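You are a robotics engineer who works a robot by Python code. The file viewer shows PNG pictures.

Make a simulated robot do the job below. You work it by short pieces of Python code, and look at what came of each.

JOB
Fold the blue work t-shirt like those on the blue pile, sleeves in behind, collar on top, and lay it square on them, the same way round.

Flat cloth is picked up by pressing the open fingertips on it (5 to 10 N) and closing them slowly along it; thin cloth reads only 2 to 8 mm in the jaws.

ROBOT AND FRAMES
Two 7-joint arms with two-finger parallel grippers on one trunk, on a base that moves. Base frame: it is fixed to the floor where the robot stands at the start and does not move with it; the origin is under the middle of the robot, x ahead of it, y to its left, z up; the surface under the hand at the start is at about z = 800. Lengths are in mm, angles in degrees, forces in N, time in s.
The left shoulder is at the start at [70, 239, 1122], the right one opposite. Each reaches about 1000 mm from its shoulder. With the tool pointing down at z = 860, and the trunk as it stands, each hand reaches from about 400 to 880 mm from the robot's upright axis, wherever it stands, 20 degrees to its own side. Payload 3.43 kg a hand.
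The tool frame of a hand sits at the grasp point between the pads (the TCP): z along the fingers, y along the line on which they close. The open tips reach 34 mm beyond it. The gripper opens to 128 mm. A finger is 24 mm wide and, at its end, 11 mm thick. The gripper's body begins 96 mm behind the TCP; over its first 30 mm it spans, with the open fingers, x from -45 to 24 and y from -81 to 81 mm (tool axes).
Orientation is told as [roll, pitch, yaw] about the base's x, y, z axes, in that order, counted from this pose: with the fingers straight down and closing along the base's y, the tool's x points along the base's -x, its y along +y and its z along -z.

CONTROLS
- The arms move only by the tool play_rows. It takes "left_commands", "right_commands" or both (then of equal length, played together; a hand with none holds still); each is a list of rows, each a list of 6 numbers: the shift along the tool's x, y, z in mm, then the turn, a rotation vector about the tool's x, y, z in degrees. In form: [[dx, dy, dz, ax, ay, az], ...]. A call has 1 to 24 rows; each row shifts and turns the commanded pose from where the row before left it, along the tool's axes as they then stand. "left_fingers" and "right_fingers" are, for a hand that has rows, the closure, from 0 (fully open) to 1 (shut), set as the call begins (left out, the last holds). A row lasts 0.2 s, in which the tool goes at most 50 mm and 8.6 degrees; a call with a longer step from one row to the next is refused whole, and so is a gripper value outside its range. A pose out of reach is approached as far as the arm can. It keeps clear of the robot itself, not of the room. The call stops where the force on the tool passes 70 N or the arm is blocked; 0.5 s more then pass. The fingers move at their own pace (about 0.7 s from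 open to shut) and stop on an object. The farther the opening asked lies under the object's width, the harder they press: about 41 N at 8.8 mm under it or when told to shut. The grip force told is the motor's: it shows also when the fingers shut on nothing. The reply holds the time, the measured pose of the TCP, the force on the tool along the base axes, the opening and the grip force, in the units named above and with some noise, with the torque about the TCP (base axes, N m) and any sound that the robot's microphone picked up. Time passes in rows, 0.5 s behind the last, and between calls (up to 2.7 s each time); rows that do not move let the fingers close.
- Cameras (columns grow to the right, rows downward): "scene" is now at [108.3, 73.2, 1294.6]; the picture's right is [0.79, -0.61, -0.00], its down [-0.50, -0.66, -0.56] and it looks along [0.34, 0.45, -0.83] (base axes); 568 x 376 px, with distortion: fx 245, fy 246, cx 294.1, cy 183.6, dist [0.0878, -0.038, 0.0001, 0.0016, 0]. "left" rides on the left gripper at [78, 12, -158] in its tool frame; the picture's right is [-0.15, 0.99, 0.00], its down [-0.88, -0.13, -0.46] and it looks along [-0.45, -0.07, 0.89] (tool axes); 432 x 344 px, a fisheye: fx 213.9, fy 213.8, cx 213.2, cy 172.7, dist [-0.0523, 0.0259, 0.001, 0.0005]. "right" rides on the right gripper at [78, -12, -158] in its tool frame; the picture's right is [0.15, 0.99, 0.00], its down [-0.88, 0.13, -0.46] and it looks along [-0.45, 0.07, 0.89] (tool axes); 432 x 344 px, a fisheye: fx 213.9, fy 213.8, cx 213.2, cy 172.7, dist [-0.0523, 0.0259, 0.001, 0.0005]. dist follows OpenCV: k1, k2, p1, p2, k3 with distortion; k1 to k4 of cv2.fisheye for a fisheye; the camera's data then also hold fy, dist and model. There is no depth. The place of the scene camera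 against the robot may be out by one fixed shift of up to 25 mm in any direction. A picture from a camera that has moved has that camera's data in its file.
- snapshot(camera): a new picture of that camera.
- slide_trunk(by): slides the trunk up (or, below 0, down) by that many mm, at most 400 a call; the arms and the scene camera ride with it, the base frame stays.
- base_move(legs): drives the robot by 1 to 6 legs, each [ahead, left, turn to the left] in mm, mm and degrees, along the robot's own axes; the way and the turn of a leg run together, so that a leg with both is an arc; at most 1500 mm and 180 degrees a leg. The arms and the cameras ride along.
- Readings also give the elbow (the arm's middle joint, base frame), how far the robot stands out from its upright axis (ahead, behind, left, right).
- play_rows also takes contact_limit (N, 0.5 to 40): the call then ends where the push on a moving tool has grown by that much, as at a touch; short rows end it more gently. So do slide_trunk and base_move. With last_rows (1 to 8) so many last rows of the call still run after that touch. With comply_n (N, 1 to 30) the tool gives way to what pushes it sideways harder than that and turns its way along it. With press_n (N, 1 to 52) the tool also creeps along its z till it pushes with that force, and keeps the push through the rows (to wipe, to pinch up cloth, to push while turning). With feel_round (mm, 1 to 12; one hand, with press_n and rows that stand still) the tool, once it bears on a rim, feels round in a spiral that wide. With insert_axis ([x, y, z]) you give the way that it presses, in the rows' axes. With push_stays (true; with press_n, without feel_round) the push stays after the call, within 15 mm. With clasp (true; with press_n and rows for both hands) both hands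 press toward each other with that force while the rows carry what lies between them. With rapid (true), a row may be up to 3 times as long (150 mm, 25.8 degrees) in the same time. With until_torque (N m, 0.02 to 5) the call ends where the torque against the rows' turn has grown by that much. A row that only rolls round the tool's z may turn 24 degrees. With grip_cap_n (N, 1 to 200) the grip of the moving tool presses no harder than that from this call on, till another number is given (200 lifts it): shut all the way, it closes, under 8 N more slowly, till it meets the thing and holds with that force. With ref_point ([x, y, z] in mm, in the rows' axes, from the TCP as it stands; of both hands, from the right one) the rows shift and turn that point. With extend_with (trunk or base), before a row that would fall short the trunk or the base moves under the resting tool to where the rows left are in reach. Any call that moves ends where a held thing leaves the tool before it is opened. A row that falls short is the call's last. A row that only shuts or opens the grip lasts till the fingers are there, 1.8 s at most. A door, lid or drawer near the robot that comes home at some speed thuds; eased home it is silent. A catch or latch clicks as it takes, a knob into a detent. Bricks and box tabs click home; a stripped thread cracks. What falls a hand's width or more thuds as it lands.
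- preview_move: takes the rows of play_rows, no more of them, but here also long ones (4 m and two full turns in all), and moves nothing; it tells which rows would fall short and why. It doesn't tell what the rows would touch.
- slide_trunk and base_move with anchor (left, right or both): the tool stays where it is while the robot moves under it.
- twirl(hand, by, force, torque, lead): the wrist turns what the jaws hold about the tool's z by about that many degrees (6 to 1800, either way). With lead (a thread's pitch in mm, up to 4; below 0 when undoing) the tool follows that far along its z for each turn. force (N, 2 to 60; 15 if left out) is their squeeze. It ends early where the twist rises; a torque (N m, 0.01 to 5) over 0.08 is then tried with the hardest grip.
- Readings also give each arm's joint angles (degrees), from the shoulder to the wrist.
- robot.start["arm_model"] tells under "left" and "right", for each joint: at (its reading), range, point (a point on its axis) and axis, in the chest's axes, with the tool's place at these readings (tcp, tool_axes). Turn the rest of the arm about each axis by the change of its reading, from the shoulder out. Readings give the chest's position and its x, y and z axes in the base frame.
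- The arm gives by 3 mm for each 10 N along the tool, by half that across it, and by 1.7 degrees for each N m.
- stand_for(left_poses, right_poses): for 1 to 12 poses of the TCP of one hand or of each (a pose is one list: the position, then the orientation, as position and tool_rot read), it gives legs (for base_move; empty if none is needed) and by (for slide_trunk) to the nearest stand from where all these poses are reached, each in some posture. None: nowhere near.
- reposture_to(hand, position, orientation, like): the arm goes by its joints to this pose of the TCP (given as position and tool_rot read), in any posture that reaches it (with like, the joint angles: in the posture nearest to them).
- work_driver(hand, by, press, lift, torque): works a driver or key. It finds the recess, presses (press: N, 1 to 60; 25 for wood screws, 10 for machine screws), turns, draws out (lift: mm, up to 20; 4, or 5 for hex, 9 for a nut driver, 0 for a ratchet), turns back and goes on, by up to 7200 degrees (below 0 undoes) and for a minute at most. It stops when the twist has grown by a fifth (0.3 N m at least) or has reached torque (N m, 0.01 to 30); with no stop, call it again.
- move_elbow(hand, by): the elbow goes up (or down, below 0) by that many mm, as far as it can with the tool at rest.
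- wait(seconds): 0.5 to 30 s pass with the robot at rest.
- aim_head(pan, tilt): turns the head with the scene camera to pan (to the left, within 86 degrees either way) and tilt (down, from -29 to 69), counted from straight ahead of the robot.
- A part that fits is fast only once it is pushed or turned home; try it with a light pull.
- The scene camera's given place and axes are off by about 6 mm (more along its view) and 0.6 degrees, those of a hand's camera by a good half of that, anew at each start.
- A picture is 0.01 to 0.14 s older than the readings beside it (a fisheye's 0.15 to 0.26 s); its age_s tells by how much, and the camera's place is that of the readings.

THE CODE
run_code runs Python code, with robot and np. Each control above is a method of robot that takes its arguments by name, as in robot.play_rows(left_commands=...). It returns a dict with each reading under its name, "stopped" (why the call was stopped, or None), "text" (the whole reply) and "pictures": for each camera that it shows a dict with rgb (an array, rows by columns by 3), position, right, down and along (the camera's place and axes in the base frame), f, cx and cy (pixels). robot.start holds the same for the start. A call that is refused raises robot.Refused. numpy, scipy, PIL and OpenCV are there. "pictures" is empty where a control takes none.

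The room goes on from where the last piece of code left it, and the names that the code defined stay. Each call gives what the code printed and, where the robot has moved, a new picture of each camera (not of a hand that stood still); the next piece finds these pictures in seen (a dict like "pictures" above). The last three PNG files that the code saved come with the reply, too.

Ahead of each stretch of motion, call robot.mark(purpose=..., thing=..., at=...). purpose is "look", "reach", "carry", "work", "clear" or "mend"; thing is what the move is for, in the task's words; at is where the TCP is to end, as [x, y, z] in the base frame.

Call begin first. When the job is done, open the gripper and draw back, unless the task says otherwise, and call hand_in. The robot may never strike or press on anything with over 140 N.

Request:
begin()

```text
The code runs in /workdir/runs/start0.
clock: 0.0
left_position: [437.2, 454.3, 1050.9]
left_tool_rot: [0.0, 0.2, 0.0]
left_force: [0.0, 0.0, 0.0]
left_moment: [0.0, 0.0, 0.0]
left_opening: 128.1
left_grip_force: 0.1
left_joint angles: [145.7, 74.7, -126.7, 118.7, 109.8, -99.2, 41.1]
left_elbow: [164.0, 646.0, 1225.0]
right_position: [437.6, 66.4, 1085.5]
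right_tool_rot: [-0.1, 0.0, 0.0]
right_force: [0.0, 0.0, 0.0]
right_moment: [0.0, 0.0, 0.0]
right_opening: 128.1
right_grip_force: 0.1
right_joint angles: [109.7, 8.1, -79.4, 106.7, -67.5, 96.6, -78.3]
right_elbow: [471.0, -268.0, 1272.0]
trunk travel left (down, up): [-602.0, 338.0]
robot x, y, heading: [0.2, 2.0, -0.3]
stands out: [550.0, 300.0, 730.0, 330.0]
chest position: [3.8, 2.3, 1121.5]
chest axes: [[1.0, 0.0001, -0.0033], [-0.0001, 1.0, -0.002], [0.0033, 0.002, 1.0]]
head pan, tilt: [52.5, 55.6]
at 0 s; pictures: scene, right, left
```

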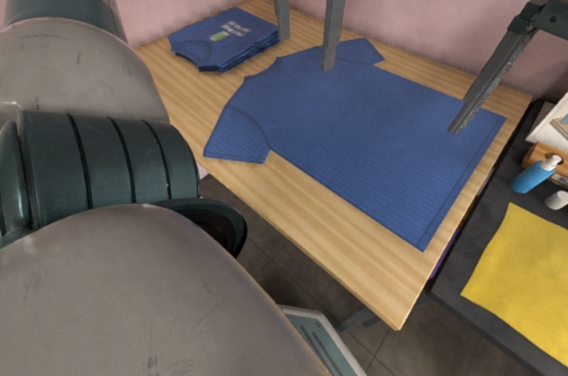

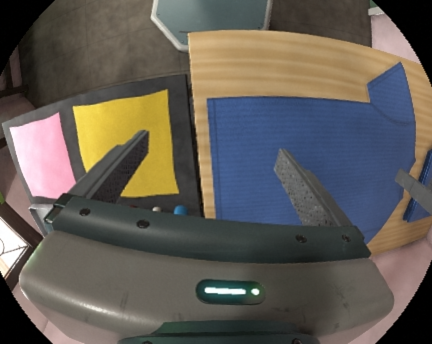

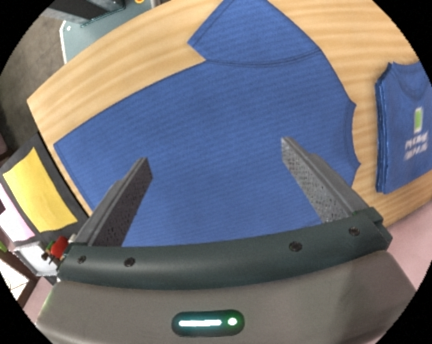

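```python
import cv2, numpy as np
from PIL import Image
print(robot.start.keys())
for k,p in robot.start['pictures'].items():
    print(k,{a:(b if a!='rgb' else b.shape) for a,b in p.items()})
    Image.fromarray(p['rgb']).resize((p['rgb'].shape[1]*3,p['rgb'].shape[0]*3),Image.LANCZOS).save(k+'_0.png')
print(robot.start['arm_model'])
print([m for m in dir(robot) if not m.startswith('_')])
```

```text
dict_keys(['stopped', 'text', 'clock', 'left_position', 'left_tool_rot', 'left_force', 'left_moment', 'left_opening', 'left_grip_force', 'left_joint angles', 'left_elbow', 'right_position', 'right_tool_rot', 'right_force', 'right_moment', 'right_opening', 'right_grip_force', 'right_joint angles', 'right_elbow', 'trunk travel left (down, up)', 'robot x, y, heading', 'stands out', 'chest position', 'chest axes', 'head pan, tilt', 'pictures', 'arm_model'])
scene {'position': array([ 108.3,   73.2, 1294.6]), 'right': array([ 0.7936, -0.6084, -0.0014]), 'down': array([-0.5041, -0.6564, -0.5613]), 'along': array([ 0.3405,  0.4462, -0.8276]), 'f': 245.0, 'cx': 294.1, 'cy': 183.6, 'fy': 246.0, 'dist': array([ 0.0878, -0.038 ,  0.0001,  0.0016,  0.    ]), 'model': 'radial', 'age_s': 0.035, 'rgb': (376, 568, 3)}
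right {'position': array([ 360.5,   54.1, 1243.8]), 'right': array([-0.1461,  0.9893, -0.0023]), 'down': array([0.8814, 0.1311, 0.4538]), 'along': array([ 0.4492,  0.0642, -0.8911]), 'f': 213.9, 'cx': 213.2, 'cy': 172.7, 'fy': 213.8, 'dist': array([-0.0523,  0.0259,  0.001 ,  0.0005]), 'model': 'fisheye', 'age_s': 0.185, 'rgb': (344, 432, 3)}
left {'position': array([ 360. ,  466.2, 1210.2]), 'right': array([ 0.146 ,  0.9892, -0.0023]), 'down': array([ 0.8825, -0.1292,  0.4522]), 'along': array([ 0.447, -0.068, -0.892]), 'f': 213.9, 'cx': 213.2, 'cy': 172.7, 'fy': 213.8, 'dist': array([-0.0523,  0.0259,  0.001 ,  0.0005]), 'model': 'fisheye', 'age_s': 0.194, 'rgb': (344, 432, 3)}
{'left': {'at': [145.65, 74.67, -126.75, 118.67, 109.77, -99.21, 41.05], 'range': [[-66.0, 170.0], [-23.0, 147.0], [-147.0, 147.0], [2.0, 144.0], [-164.0, 164.0], [-115.0, 115.0], [-172.0, 172.0]], 'point': [[66.3, 161.0, 0.9], [66.3, 237.2, 1.1], [85.3, 361.1, 29.4], [160.2, 643.2, 105.5], [259.1, 597.6, 133.8], [429.3, 449.1, 170.5], [429.5, 449.3, 115.5]], 'axis': [[0.0, -1.0, -0.002], [-0.8275, -0.0011, 0.5614], [-0.1484, -0.964, -0.2207], [0.3391, 0.16, -0.927], [-0.7438, 0.6489, -0.1601], [-0.6567, -0.7541, -0.0055], [-0.0037, -0.0041, 1.0]], 'slides': [False, False, False, False, False, False, False], 'tcp': [430.2, 450.0, -65.5], 'tool_axes': [[-1.0, 0.0, -0.0037], [0.0, 1.0, 0.0041], [0.0037, 0.0041, -1.0]]}, 'right': {'at': [109.73, 8.13, -79.39, 106.69, -67.47, 96.57, -78.26], 'range': [[-66.0, 170.0], [-23.0, 147.0], [-147.0, 147.0], [2.0, 144.0], [-164.0, 164.0], [-115.0, 115.0], [-172.0, 172.0]], 'point': [[66.3, -165.6, 0.2], [66.3, -241.7, 0.1], [185.9, -260.0, 43.4], [467.2, -270.8, 151.8], [475.1, -161.4, 176.9], [428.9, 61.2, 203.5], [429.2, 61.3, 148.5]], 'axis': [[0.0, -1.0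, -0.002], [0.3408, 0.0019, -0.9401], [0.9307, -0.1421, 0.3371], [-0.3594, -0.1842, 0.9148], [-0.2022, 0.9724, 0.1163], [-0.9792, -0.2028, -0.0067], [0.0062, 0.0032, -1.0]], 'slides': [False, False, False, False, False, False, False], 'tcp': [430.3, 61.9, -32.5], 'tool_axes': [[-1.0, 0.0007, -0.0062], [0.0007, 1.0, 0.0032], [0.0062, 0.0032, -1.0]]}}
['Refused', 'start']
at 0 s; pictures: scene_0.png, right_0.png, left_0.png
```

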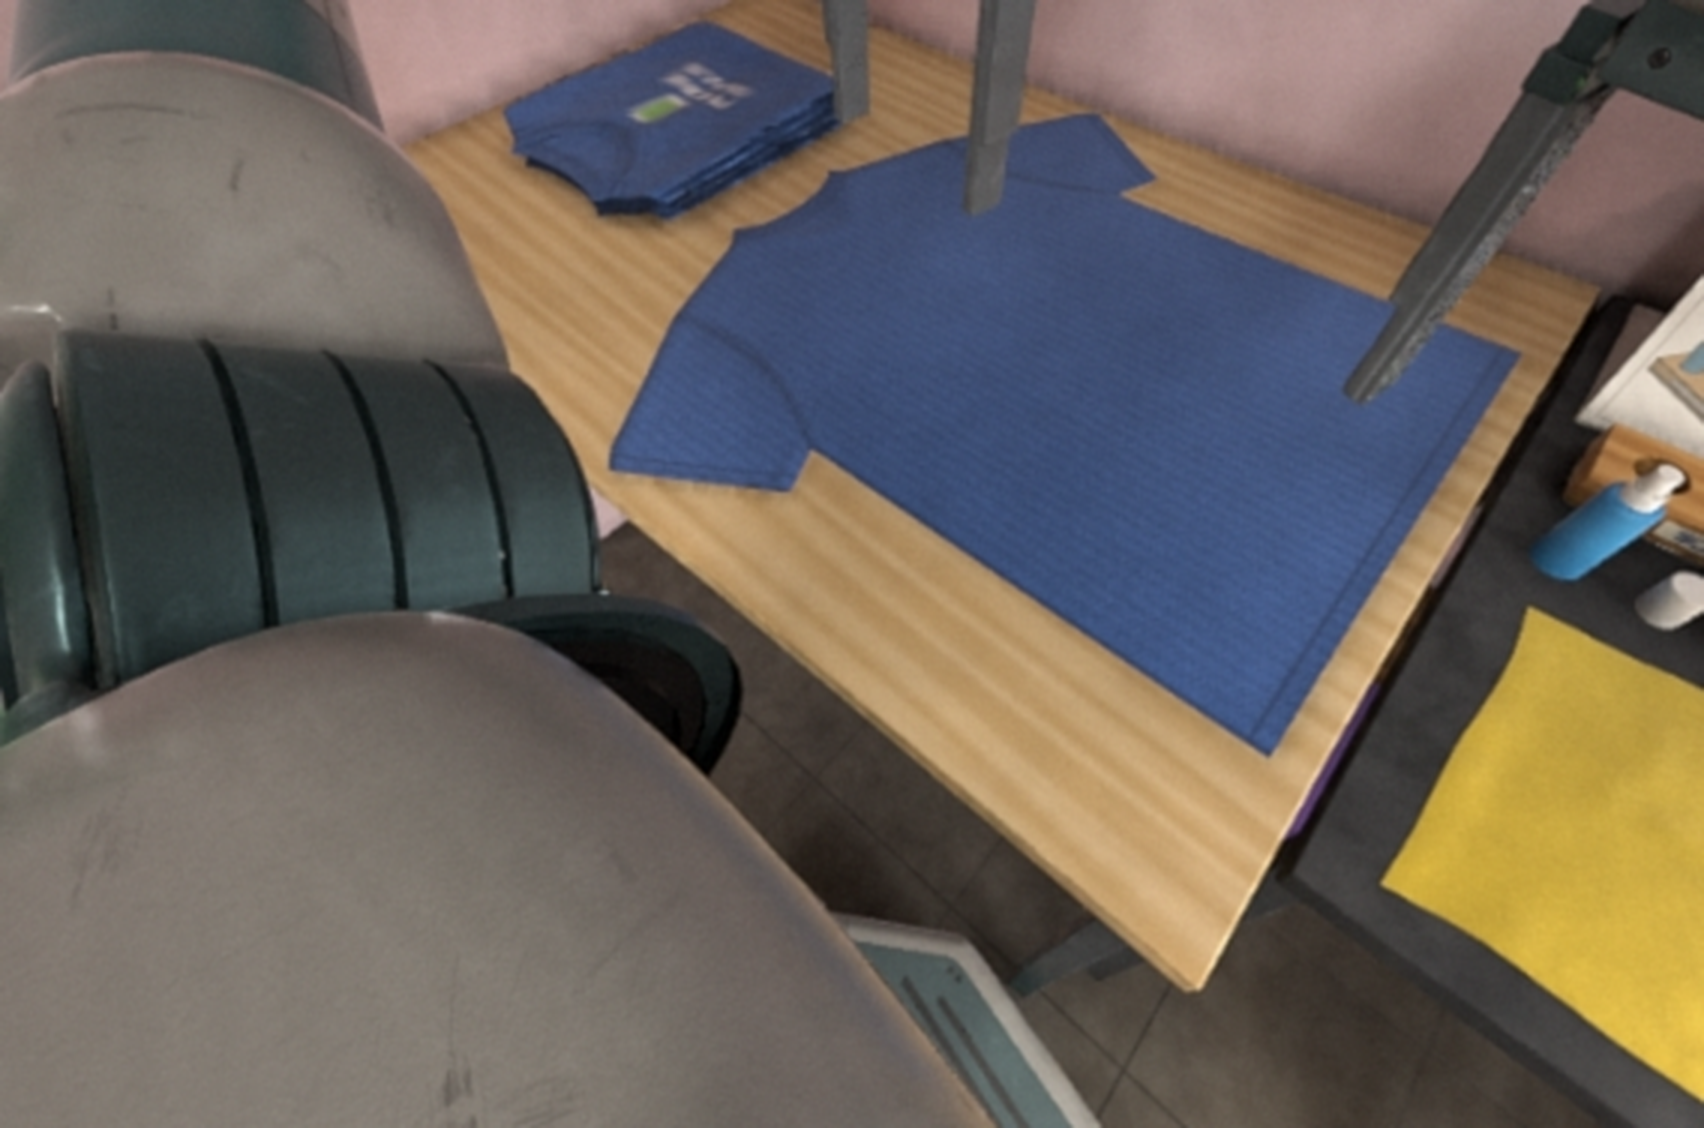

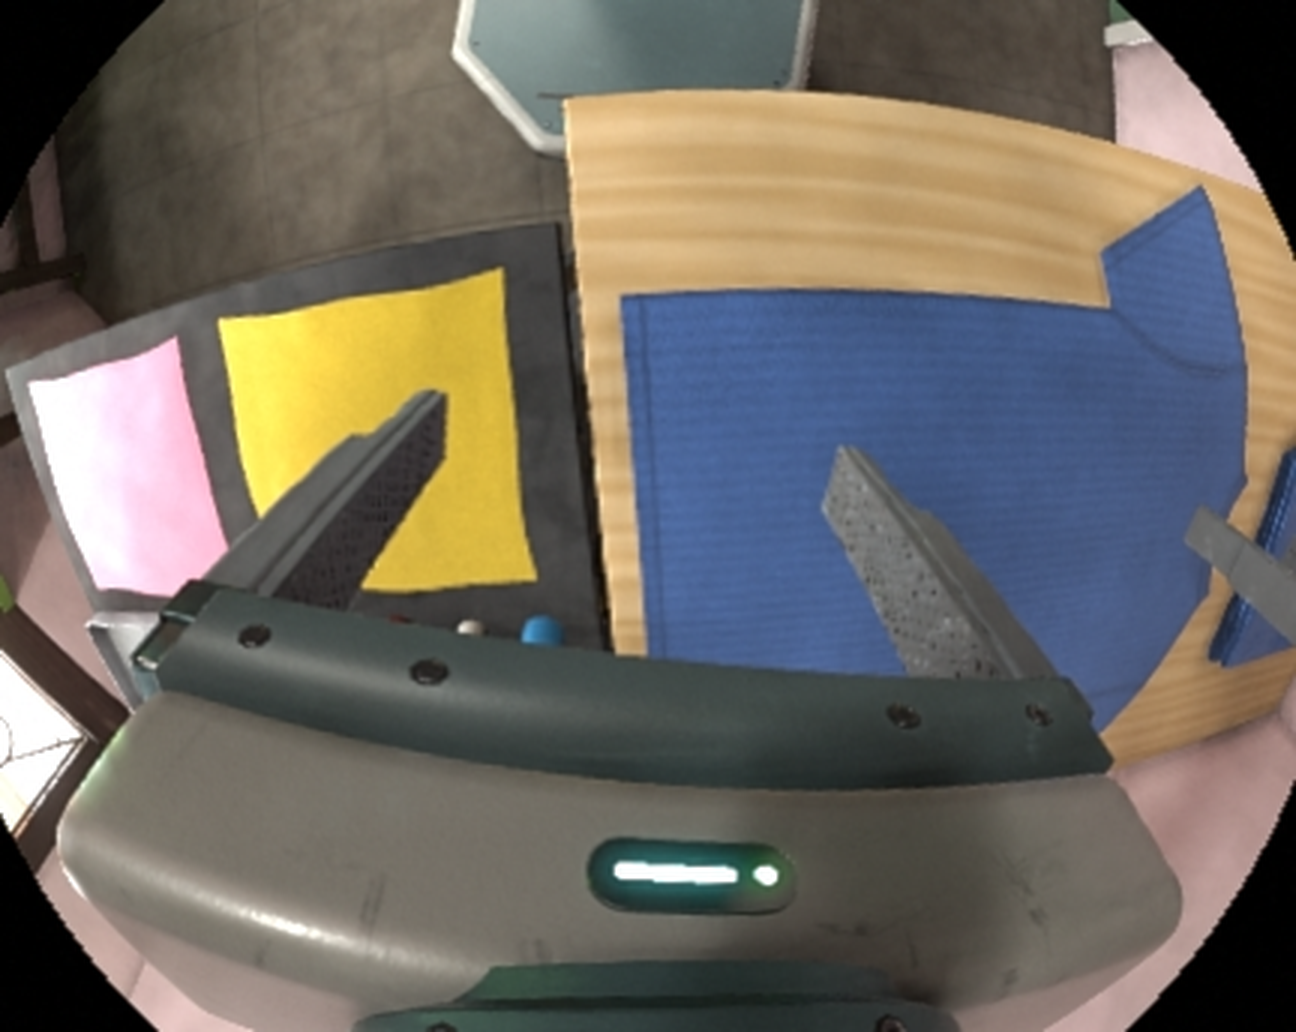

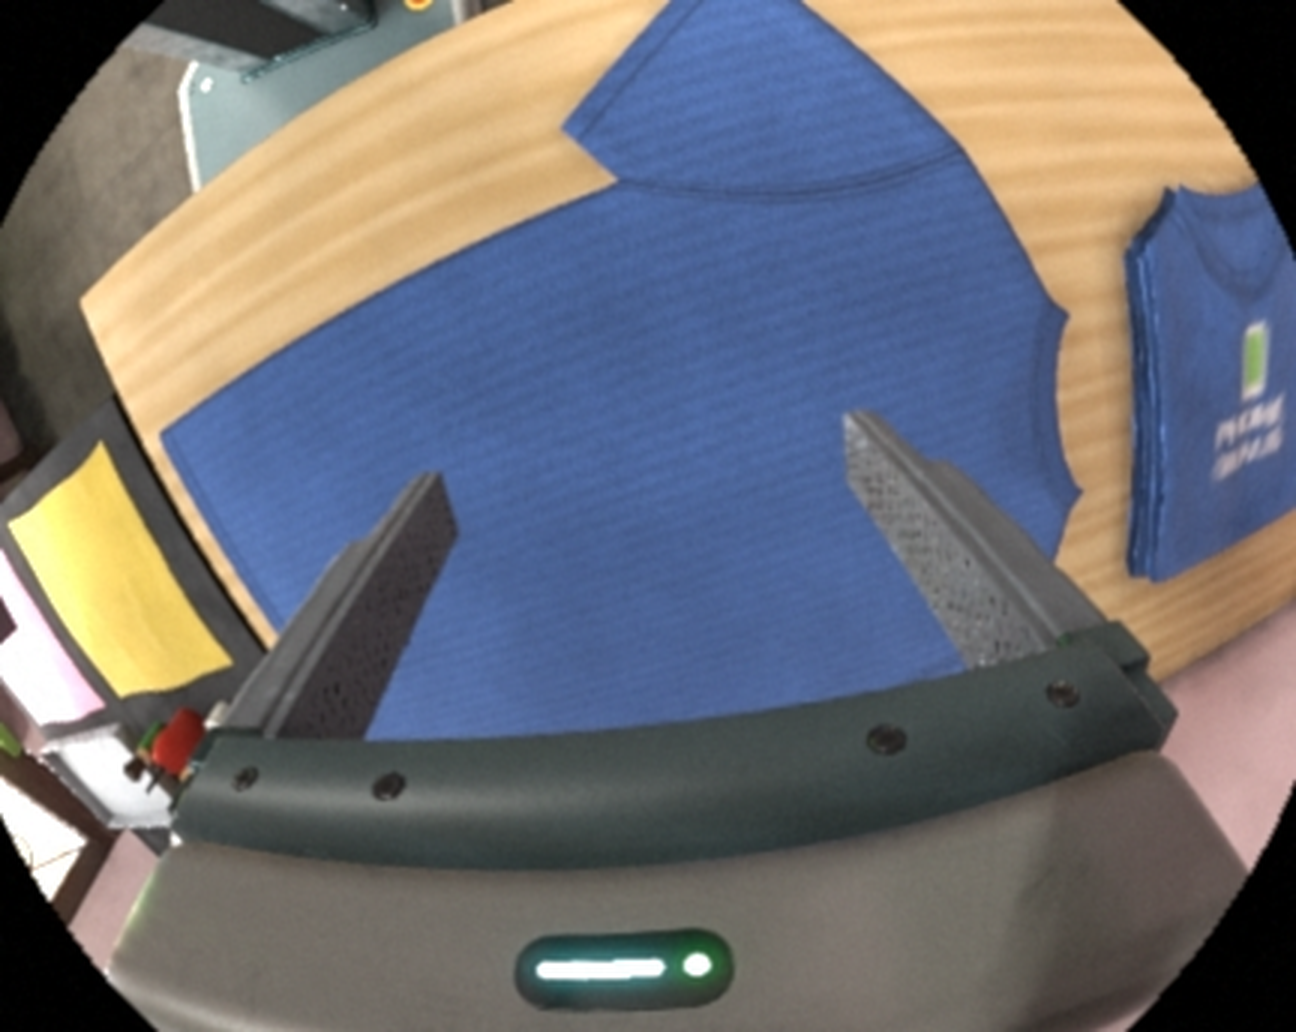

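```python
from scipy.spatial.transform import Rotation as Rot
from PIL import ImageDraw
def proj(p,P):
    P=np.asarray(P,float); sh=P.shape[:-1]; P=P.reshape(-1,3)-p['position']
    X=P@p['right']; Y=P@p['down']; Z=P@p['along']; d=p['dist']
    if p['model']=='fisheye':
        r=np.hypot(X,Y)+1e-9; th=np.arctan2(r,Z)
        td=th*(1+d[0]*th**2+d[1]*th**4+d[2]*th**6+d[3]*th**8)
        u=td*X/r; v=td*Y/r; bad=th>1.35
    else:
        x=X/Z;y=Y/Z;r2=x*x+y*y;k=1+d[0]*r2+d[1]*r2**2+d[4]*r2**3
        u=x*k+2*d[2]*x*y+d[3]*(r2+2*x*x); v=y*k+d[2]*(r2+2*y*y)+2*d[3]*x*y; bad=(Z<=0)|(r2>2.6)
    o=np.stack([u*p['f']+p['cx'],v*p['fy']+p['cy']],-1); o[bad]=-1000
    return o.reshape(sh+(2,))
def ray(p,uv):
    K=np.array([[p['f'],0,p['cx']],[0,p['fy'],p['cy']],[0,0,1]]); uv=np.array(uv,float).reshape(-1,1,2)
    if p['model']=='fisheye': n=cv2.fisheye.undistortPoints(uv,K,p['dist'])
    else: n=cv2.undistortPointsIter(uv,K,p['dist'],None,None,(3,100,1e-9))
    n=n.reshape(2); d=n[0]*p['right']+n[1]*p['down']+p['along']; return d/np.linalg.norm(d)
def onz(p,uv,z):
    d=ray(p,uv); return p['position']+d*(z-p['position'][2])/d[2]
def tri(lst):
    A=np.zeros((3,3));b=np.zeros(3)
    for p,uv in lst:
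        d=ray(p,uv);M=np.eye(3)-np.outer(d,d);A+=M;b+=M@p['position']
    X=np.linalg.solve(A,b)
    return X,[np.round(proj(p,X)-uv,1) for p,uv in lst]
def ortho(p,z=800,xr=(100,1000),yr=(-100,1200),s=1.0,grid=100,name=None,marks=None):
    xs=np.arange(xr[1],xr[0],-1/s); ys=np.arange(yr[1],yr[0],-1/s)
    Y,X=np.meshgrid(ys,xs); uv=proj(p,np.stack([X,Y,np.full_like(X,z,dtype=float)],-1)).astype(np.float32)
    im=cv2.remap(p['rgb'],uv[...,0],uv[...,1],cv2.INTER_CUBIC)
    I=Image.fromarray(im); D=ImageDraw.Draw(I,'RGBA')
    if grid:
        for x in range(int(np.ceil(xr[0]/grid)*grid),int(xr[1])+1,grid):
            r=(xr[1]-x)*s; D.line([(0,r),(I.width,r)],fill=(255,255,255,70)); D.text((2,r+1),str(x),fill=(255,0,0))
        for y in range(int(np.ceil(yr[0]/grid)*grid),int(yr[1])+1,grid):
            c=(yr[1]-y)*s; D.line([(c,0),(c,I.height)],fill=(255,255,255,70)); D.text((c+2,2),str(y),fill=(255,0,0))
    if marks is not None:
        for m in marks:
            r=(xr[1]-m[0])*s;c=(yr[1]-m[1])*s; D.ellipse([c-3,r-3,c+3,r+3],outline=(255,0,0))
    if name: I.save(name)
    return I
P0=robot.start['pictures']
f=lambda u,v:(np.array([u,v])+0.5)/3-0.5
S,L,R=P0['scene'],P0['left'],P0['right']
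print('hem near',tri([(S,f(1272,757)),(L,f(160,434)),(R,f(621,296))]))
print('table corner',tri([(S,f(1197,990)),(L,f(79,299)),(R,f(565,99))]))
print('armpit',tri([(S,f(812,449)),(L,f(618,180)),(R,f(1110,308))]))
print('cuff low',tri([(S,f(790,491)),(L,f(561,128)),(R,f(1101,254))]))
print('neck near',tri([(S,f(735,231)),(L,f(1069,315)),(R,f(1247,482))]))
print('neck far',tri([(S,f(831,171)),(L,f(1082,492))]))
for k in P0: ortho(P0[k],name='o_'+k+'.png',s=1.1)
```

```text
hem near (array([418.34913427,  48.66308067, 804.70832519]), [array([ 2.3, -0.3]), array([ 0.1, -2.5]), array([0.3, 1.4])])
table corner (array([278.04589634,  -8.95612434, 801.00798381]), [array([ 5.2, -0.4]), array([ 1.1, -2.4]), array([ 0.6, -0.6])])
armpit (array([328.01277832, 457.00393491, 800.88554217]), [array([1.9, 2.1]), array([ 0.6, -1.5]), array([1.9, 1.2])])
cuff low (array([286.75521581, 428.24064924, 803.42462342]), [array([2.2, 1.6]), array([ 0.8, -1.9]), array([1.5, 0.8])])
neck near (array([439.99614662, 780.91649799, 797.6105996 ]), [array([0.1, 1.9]), array([-0.5, -0.7]), array([1.1, 1.7])])
neck far (array([588.09735754, 803.01766808, 811.43536595]), [array([-0.1, -0. ]), array([-0.,  0.])])
at 0 s; pictures: o_scene.png, o_right.png, o_left.png
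```

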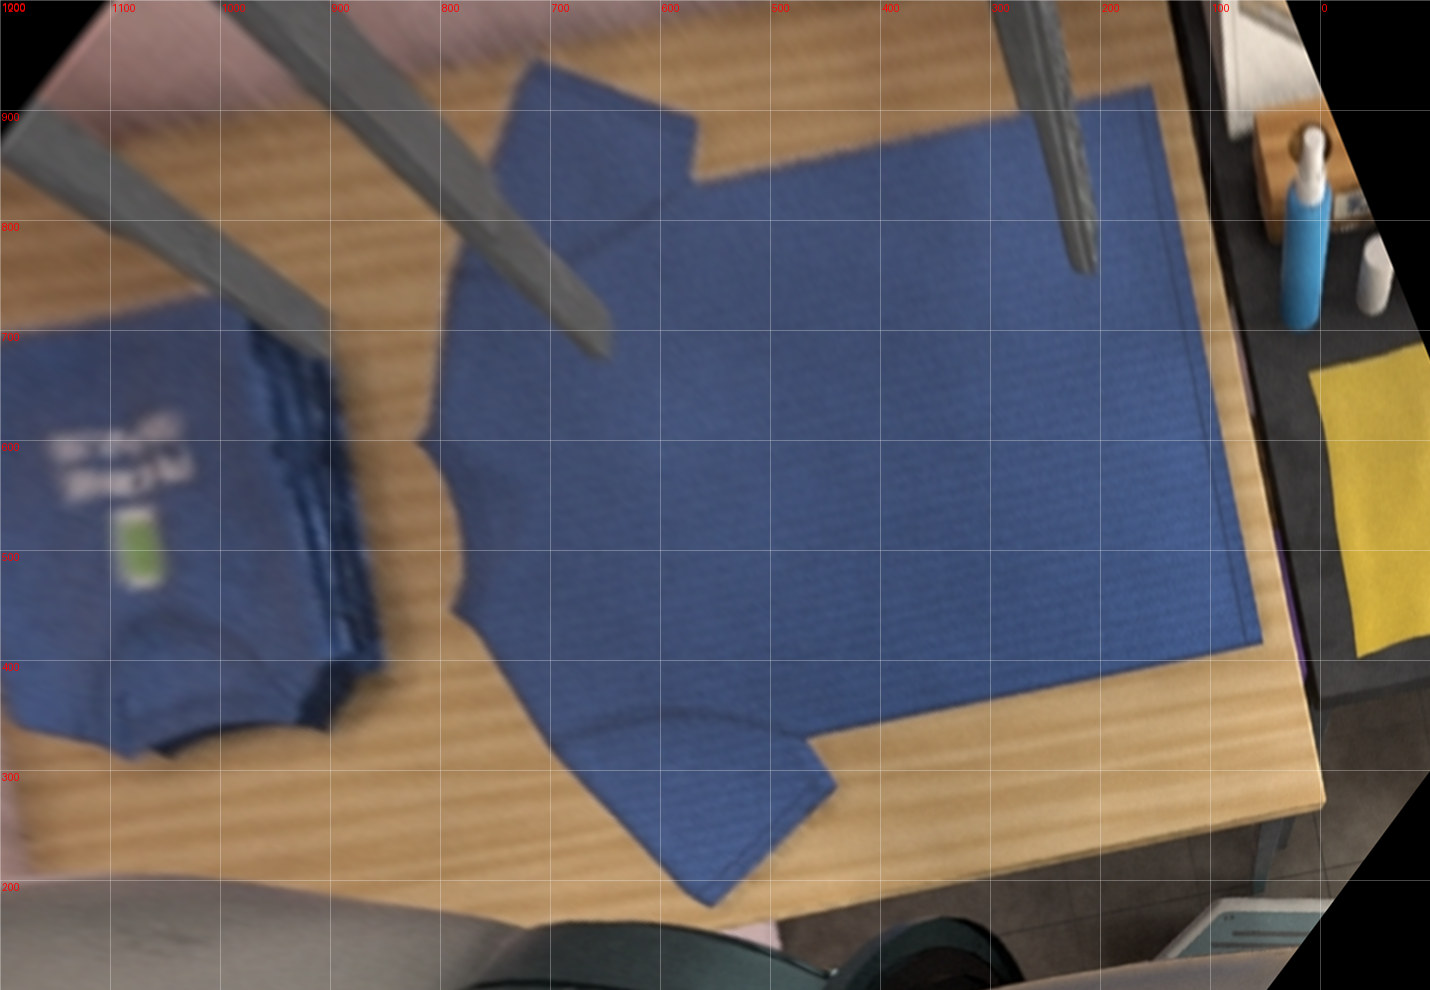

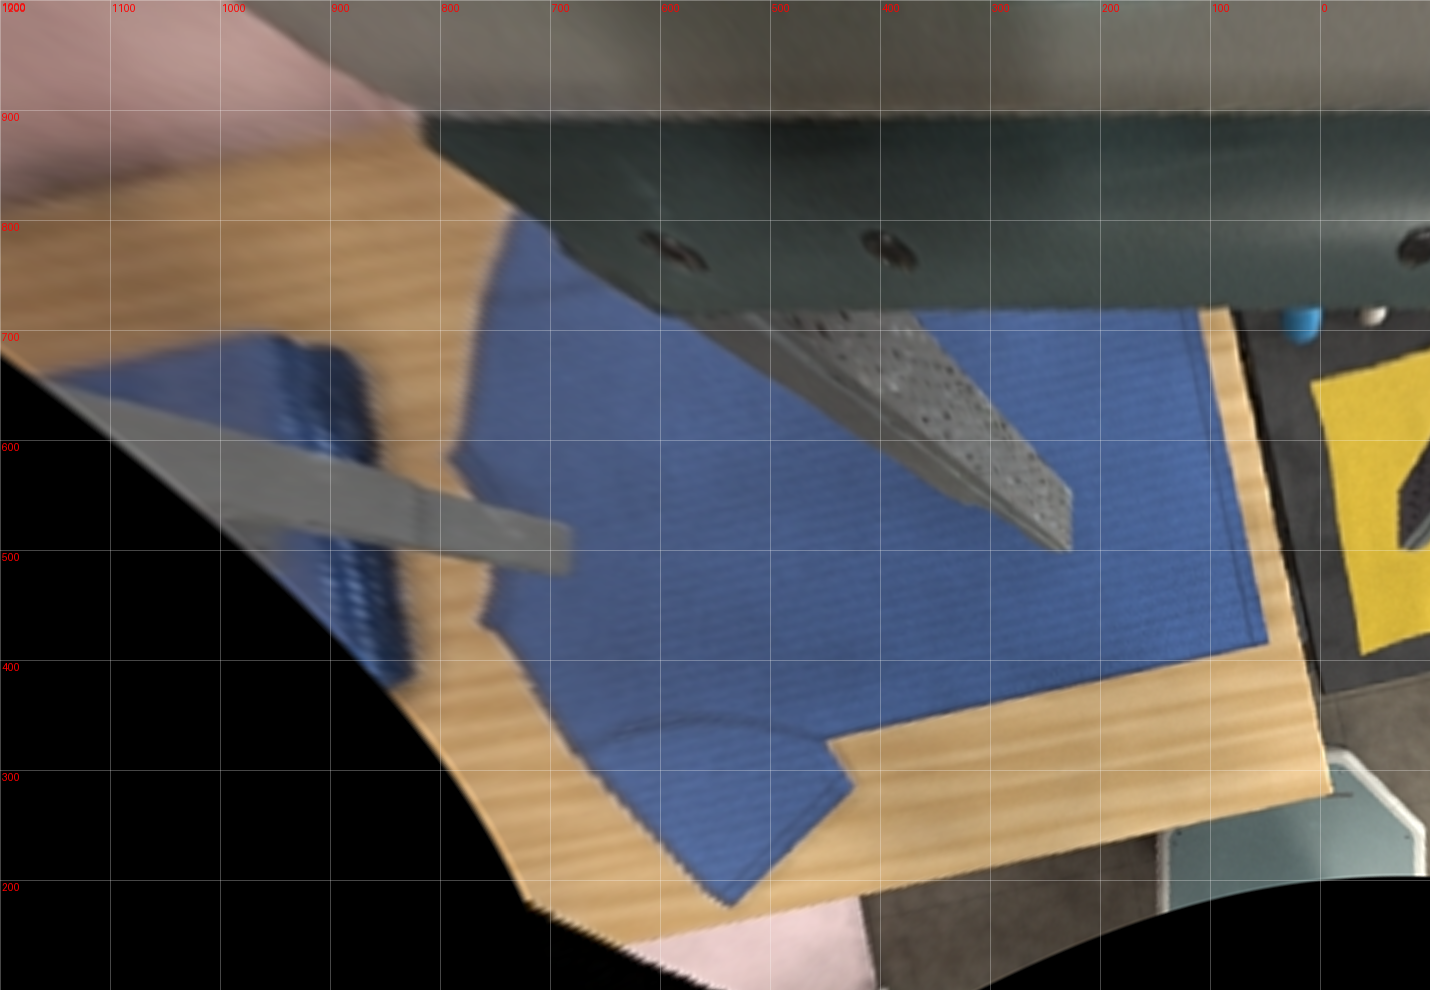

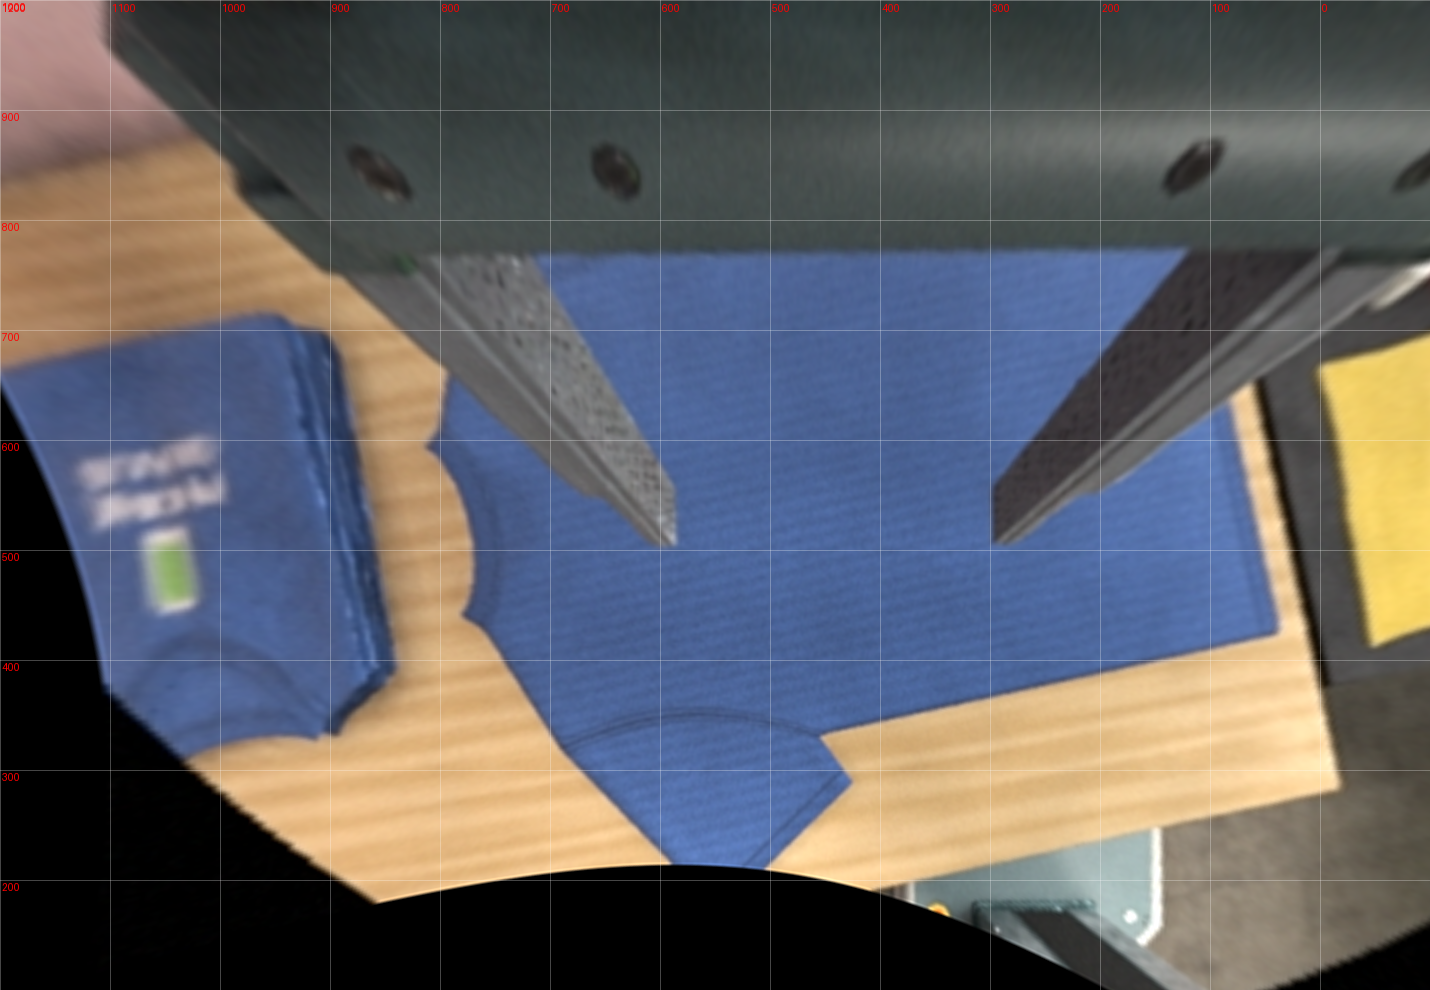

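```python
def crop(p,box,k,name):
    I=Image.fromarray(p['rgb']).crop(box); I=I.resize((I.width*k,I.height*k),Image.BICUBIC); I.save(name)
def avg(cam,n=6):
    ps=[robot.snapshot(camera=cam)['pictures'][cam] for i in range(n)]
    p=dict(ps[-1]); p['rgb']=np.mean([q['rgb'].astype(float) for q in ps],0).round().astype(np.uint8); return p
S=avg('scene');L=avg('left');R=avg('right')
crop(S,(150,0,300,90),10,'a.png'); crop(L,(332,40,432,210),7,'b.png')
print('logo',tri([(S,f(657,108)),(L,f(1255,357))]))
print('corner far right top',tri([(S,f(835,80)),(L,f(1157,581))]))
print('neck front low',tri([(S,f(622,135)),(L,f(1245,297))]))
for u,x,y in [('farsleeve',930,690),('farhem',900,160)]:
    print(u,robot.stand_for(left_poses=[[x,y,835,0,0,12]]) )
```

```text
logo (array([464.39941329, 979.52579921, 846.92378569]), [array([0.1, 0.1]), array([ 0.1, -0.1])])
corner far right top (array([655.35319747, 877.75786576, 863.36868233]), [array([ 1. , -0.2]), array([ 0.6, -1.2])])
neck front low (array([414.15667816, 976.24817742, 831.85463631]), [array([0.6, 0.4]), array([ 0.6, -0.4])])
farsleeve {'stopped': None, 'text': 'legs: [[150.0, 375.0, 0.0], [0.0, 0.0, -15.0]]\nby: 0.0', 'legs': [[150.0, 375.0, 0.0], [0.0, 0.0, -15.0]], 'by': 0.0, 'pictures': {}}
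farhem {'stopped': None, 'text': 'legs: [[225.0, -300.0, 0.0], [0.0, 0.0, -15.0]]\nby: 0.0', 'legs': [[225.0, -300.0, 0.0], [0.0, 0.0, -15.0]], 'by': 0.0, 'pictures': {}}
at 0 s; pictures: scene, a.png, b.png
```

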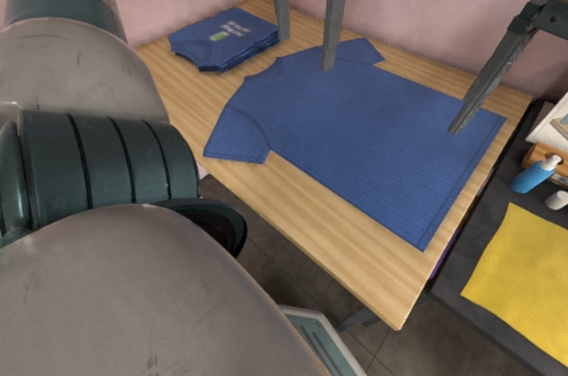

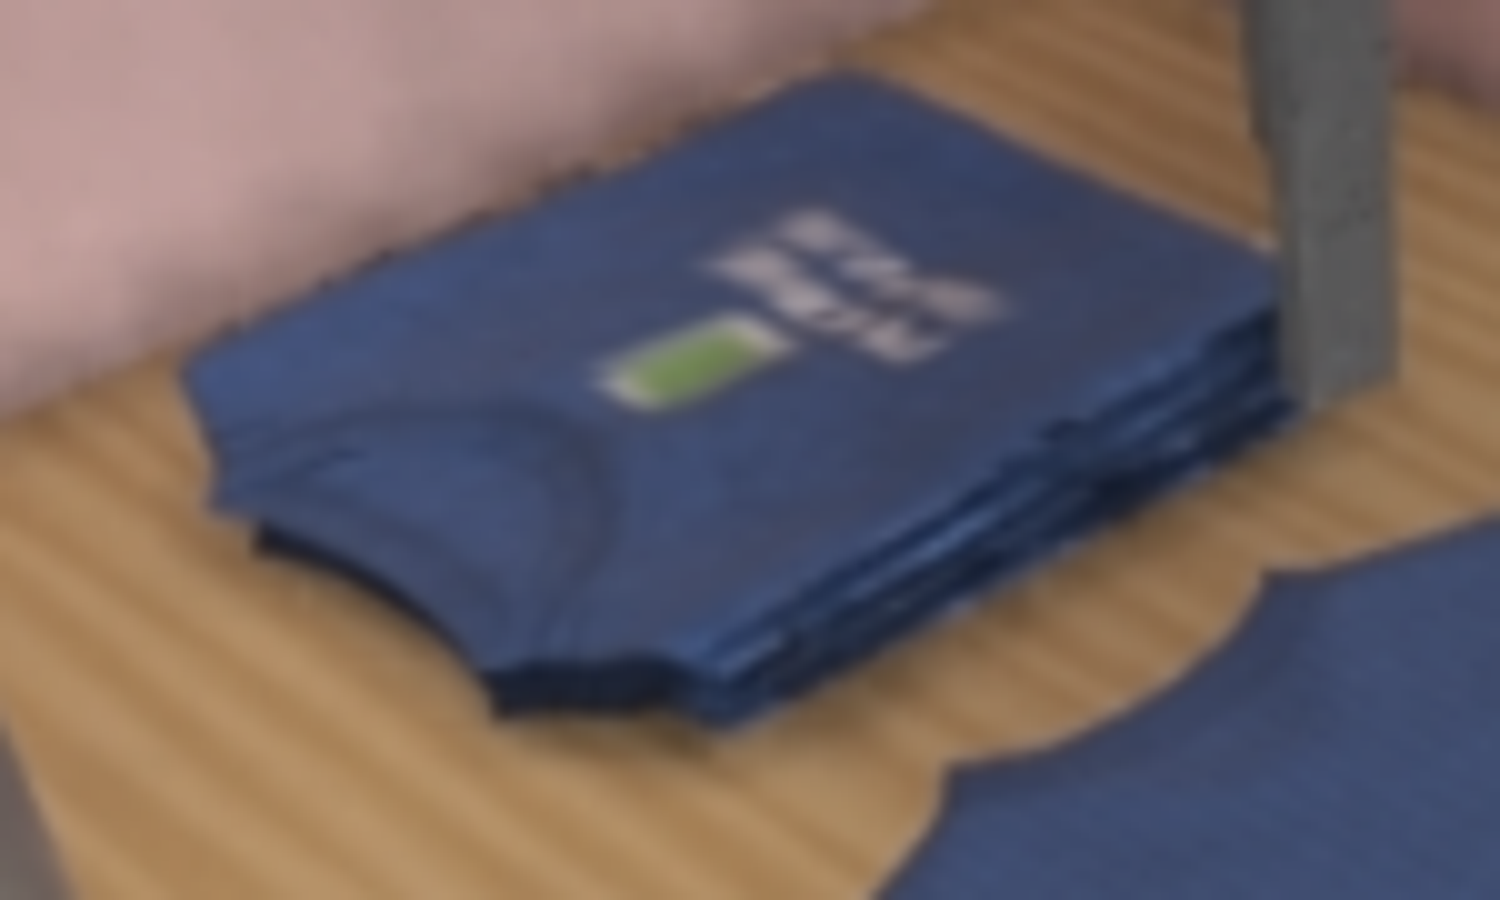

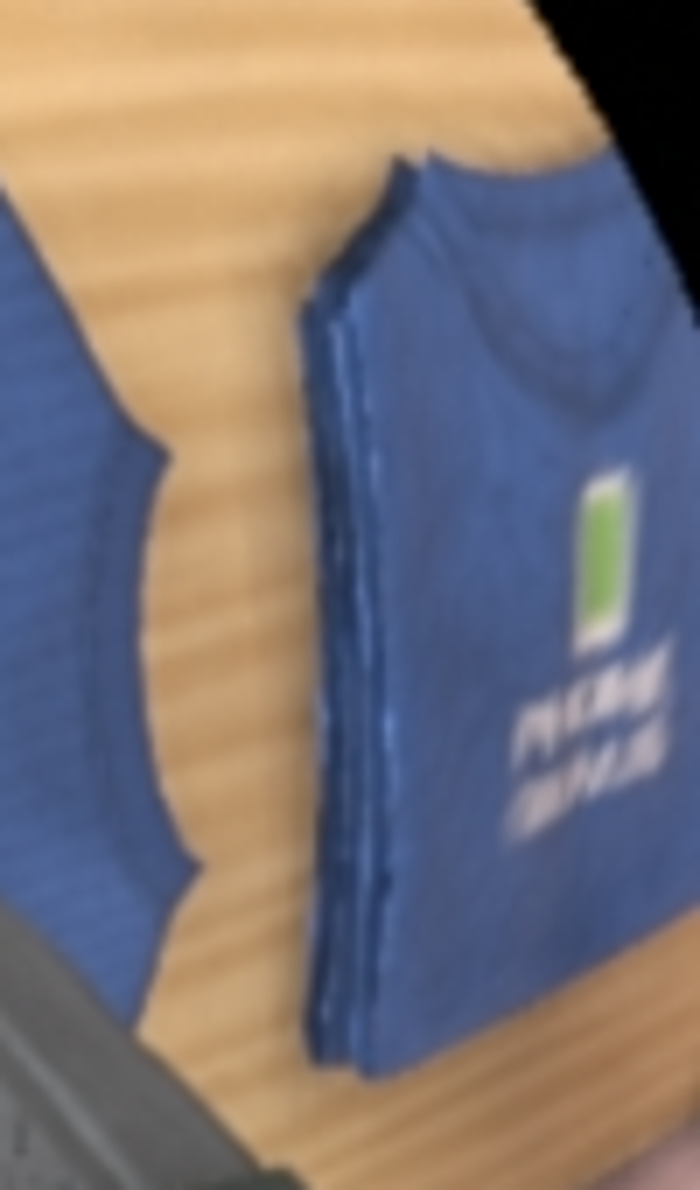

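```python
from scipy.optimize import least_squares
def adj(p,c):
    # c: shift in camera axes (mm), turn in camera axes (deg)
    q=dict(p); M=np.stack([p['right'],p['down'],p['along']],1)
    q['position']=p['position']+M@c[:3]; M2=M@Rot.from_rotvec(np.radians(c[3:6])).as_matrix()
    q['right'],q['down'],q['along']=M2.T; return q
g=lambda u,v,b,k:(np.array([u,v])+0.5)/k-0.5+np.array(b)
ga=lambda u,v:g(u,v,(150,0),10); gb=lambda u,v:g(u,v,(332,40),7)
obs={'hemN':dict(S=f(1272,757),L=f(160,434),R=f(621,296)),
 'tabN':dict(S=f(1197,990),L=f(79,299),R=f(565,99)),
 'pitN':dict(S=f(812,449),L=f(618,180),R=f(1110,308)),
 'cuffN':dict(S=f(790,491),L=f(561,128),R=f(1101,254)),
 'tipN':dict(S=f(609,468),R=f(1202,185)),
 'neckN':dict(S=ga(947,765),L=gb(176,458),R=f(1247,482)),
 'neckF':dict(S=ga(1266,570),L=gb(205,866)),
 'shN':dict(S=f(677,317),L=f(964,149),R=f(1246,368)),
 'hemF':dict(S=f(1521,353)),'tipF':dict(S=f(1098,113)),'cuffF':dict(S=f(1156,178)),'pitF':dict(S=f(1122,194)),'tabF':dict(S=f(1600,289)),
 '_logo':dict(S=ga(695,363),L=gb(603,560)),
 '_pneckR':dict(S=ga(478,672),L=gb(430,150)),
 '_pneckRb':dict(S=ga(495,717),L=gb(397,155)),
 '_pshR':dict(S=ga(690,665),L=gb(360,295)),
 '_pshRb':dict(S=ga(720,728),L=gb(303,305)),
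 '_yel1':dict(S=f(1381,884),L=f(103,440),R=f(502,268)),
 '_yel2':dict(S=f(1529,606),L=f(234,664),R=f(537,580)),
 }
cams=dict(S=S,L=L,R=R); names=list(obs)
X0=np.array([onz(S,obs[n]['S'],802) for n in names])
def res(x):
    c={k:x[6*i:6*i+6] for i,k in enumerate('SLR')}; X=x[19:].reshape(-1,3); r=[]
    for n,P in zip(names,X):
        for k,uv in obs[n].items(): r+=list((proj(adj(cams[k],c[k]),P)-uv)/0.5)
        if n[0]!='_': r.append((P[2]-x[18]+(2 if n.startswith('tab') else 0))/1.0)
    r+=list(c['S']/[12,12,12,.6,.6,.6])+list(c['L']/[3,3,4,.35,.35,.35])+list(c['R']/[3,3,4,.35,.35,.35])+[(x[18]-802)/10]
    return np.array(r)
o=least_squares(res,np.r_[np.zeros(18),802,X0.ravel()])
np.set_printoptions(precision=1,suppress=True,linewidth=160)
print(o.cost,o.x[:18].reshape(3,6),o.x[18])
CAL={k:o.x[6*i:6*i+6] for i,k in enumerate(['scene','left','right'])}
PT=dict(zip(names,o.x[19:].reshape(-1,3)))
d=PT['hemF']-PT['hemN'];print('hem angle',np.degrees(np.arctan2(d[1],d[0])))
d=PT['pitN']-PT['hemN'];print('side angle',np.degrees(np.arctan2(-d[0],d[1])))
d=PT['pitF']-PT['hemF'];print('side angle',np.degrees(np.arctan2(-d[0],d[1])))
d=PT['tabF']-PT['tabN'];print('table angle',np.degrees(np.arctan2(d[1],d[0])))
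TH=12.0; RT=Rot.from_euler('z',TH,degrees=True).as_matrix()
T=lambda P:np.asarray(P,float)@RT   # base->table
B=lambda P:np.asarray(P,float)@RT.T # table->base
for n in names: print(n,T(PT[n]))
def tcam(p):
    q=dict(p)
    for k in ['position','right','down','along']: q[k]=T(p[k])
    return q
Sc=tcam(adj(S,CAL['scene']));Lc=tcam(adj(L,CAL['left']));Rc=tcam(adj(R,CAL['right']))
print('leg foot',onz(Sc,f(1020,992),0),onz(Sc,f(1012,980),0),onz(Sc,f(1100,975),0))
ortho(Sc,z=835,xr=(420,960),yr=(600,1120),s=1.6,grid=50,name='a.png');ortho(Lc,z=835,xr=(420,960),yr=(600,1120),s=1.6,grid=50,name='b.png')
ortho(Sc,z=o.x[18],xr=(200,1150),yr=(-150,1200),s=1.1,name='c.png');
```

```text
14.199502150321948 [[15.2  1.1  3.7 -0.1 -0.8 -0.2]
 [-0.1 -3.1  3.7  0.1 -0.1  0.3]
 [ 0.2  2.5 -4.6 -0.3  0.1  0.2]] 802.8575537662763
hem angle 12.152014724921203
side angle 12.433940238692426
side angle 11.726913244370564
table angle 12.00122518476962
hemN [420.4 -39.8 803.1]
tabN [271.4 -66.4 800.5]
pitN [417.2 377.8 802.8]
cuffN [371.4 358.7 803.4]
tipN [286.6 494.4 803. ]
neckN [592.3 668.6 802.8]
neckF [744.8 667.1 802.9]
shN [456.6 606.2 802.5]
hemF [921.  -38.5 802.9]
tipF [1055.6  492.4  802.9]
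cuffF [974.1 362.2 802.9]
pitF [923.  375.5 802.9]
tabF [1065.4  -66.4  800.9]
_logo [664.9 869.1 836.2]
_pneckR [506.6 797.  822.1]
_pneckRb [508.7 798.4 804.6]
_pshR [548.3 740.4 829. ]
_pshRb [551.9 733.8 807.7]
_yel1 [ 391.5 -120.1  800.8]
_yel2 [ 645.8 -126.1  802.6]
leg foot [321.5 -45.9   0. ] [326.  -28.5   0. ] [ 418.4 -122.1    0. ]
at 0 s; pictures: a.png, b.png, c.png
```

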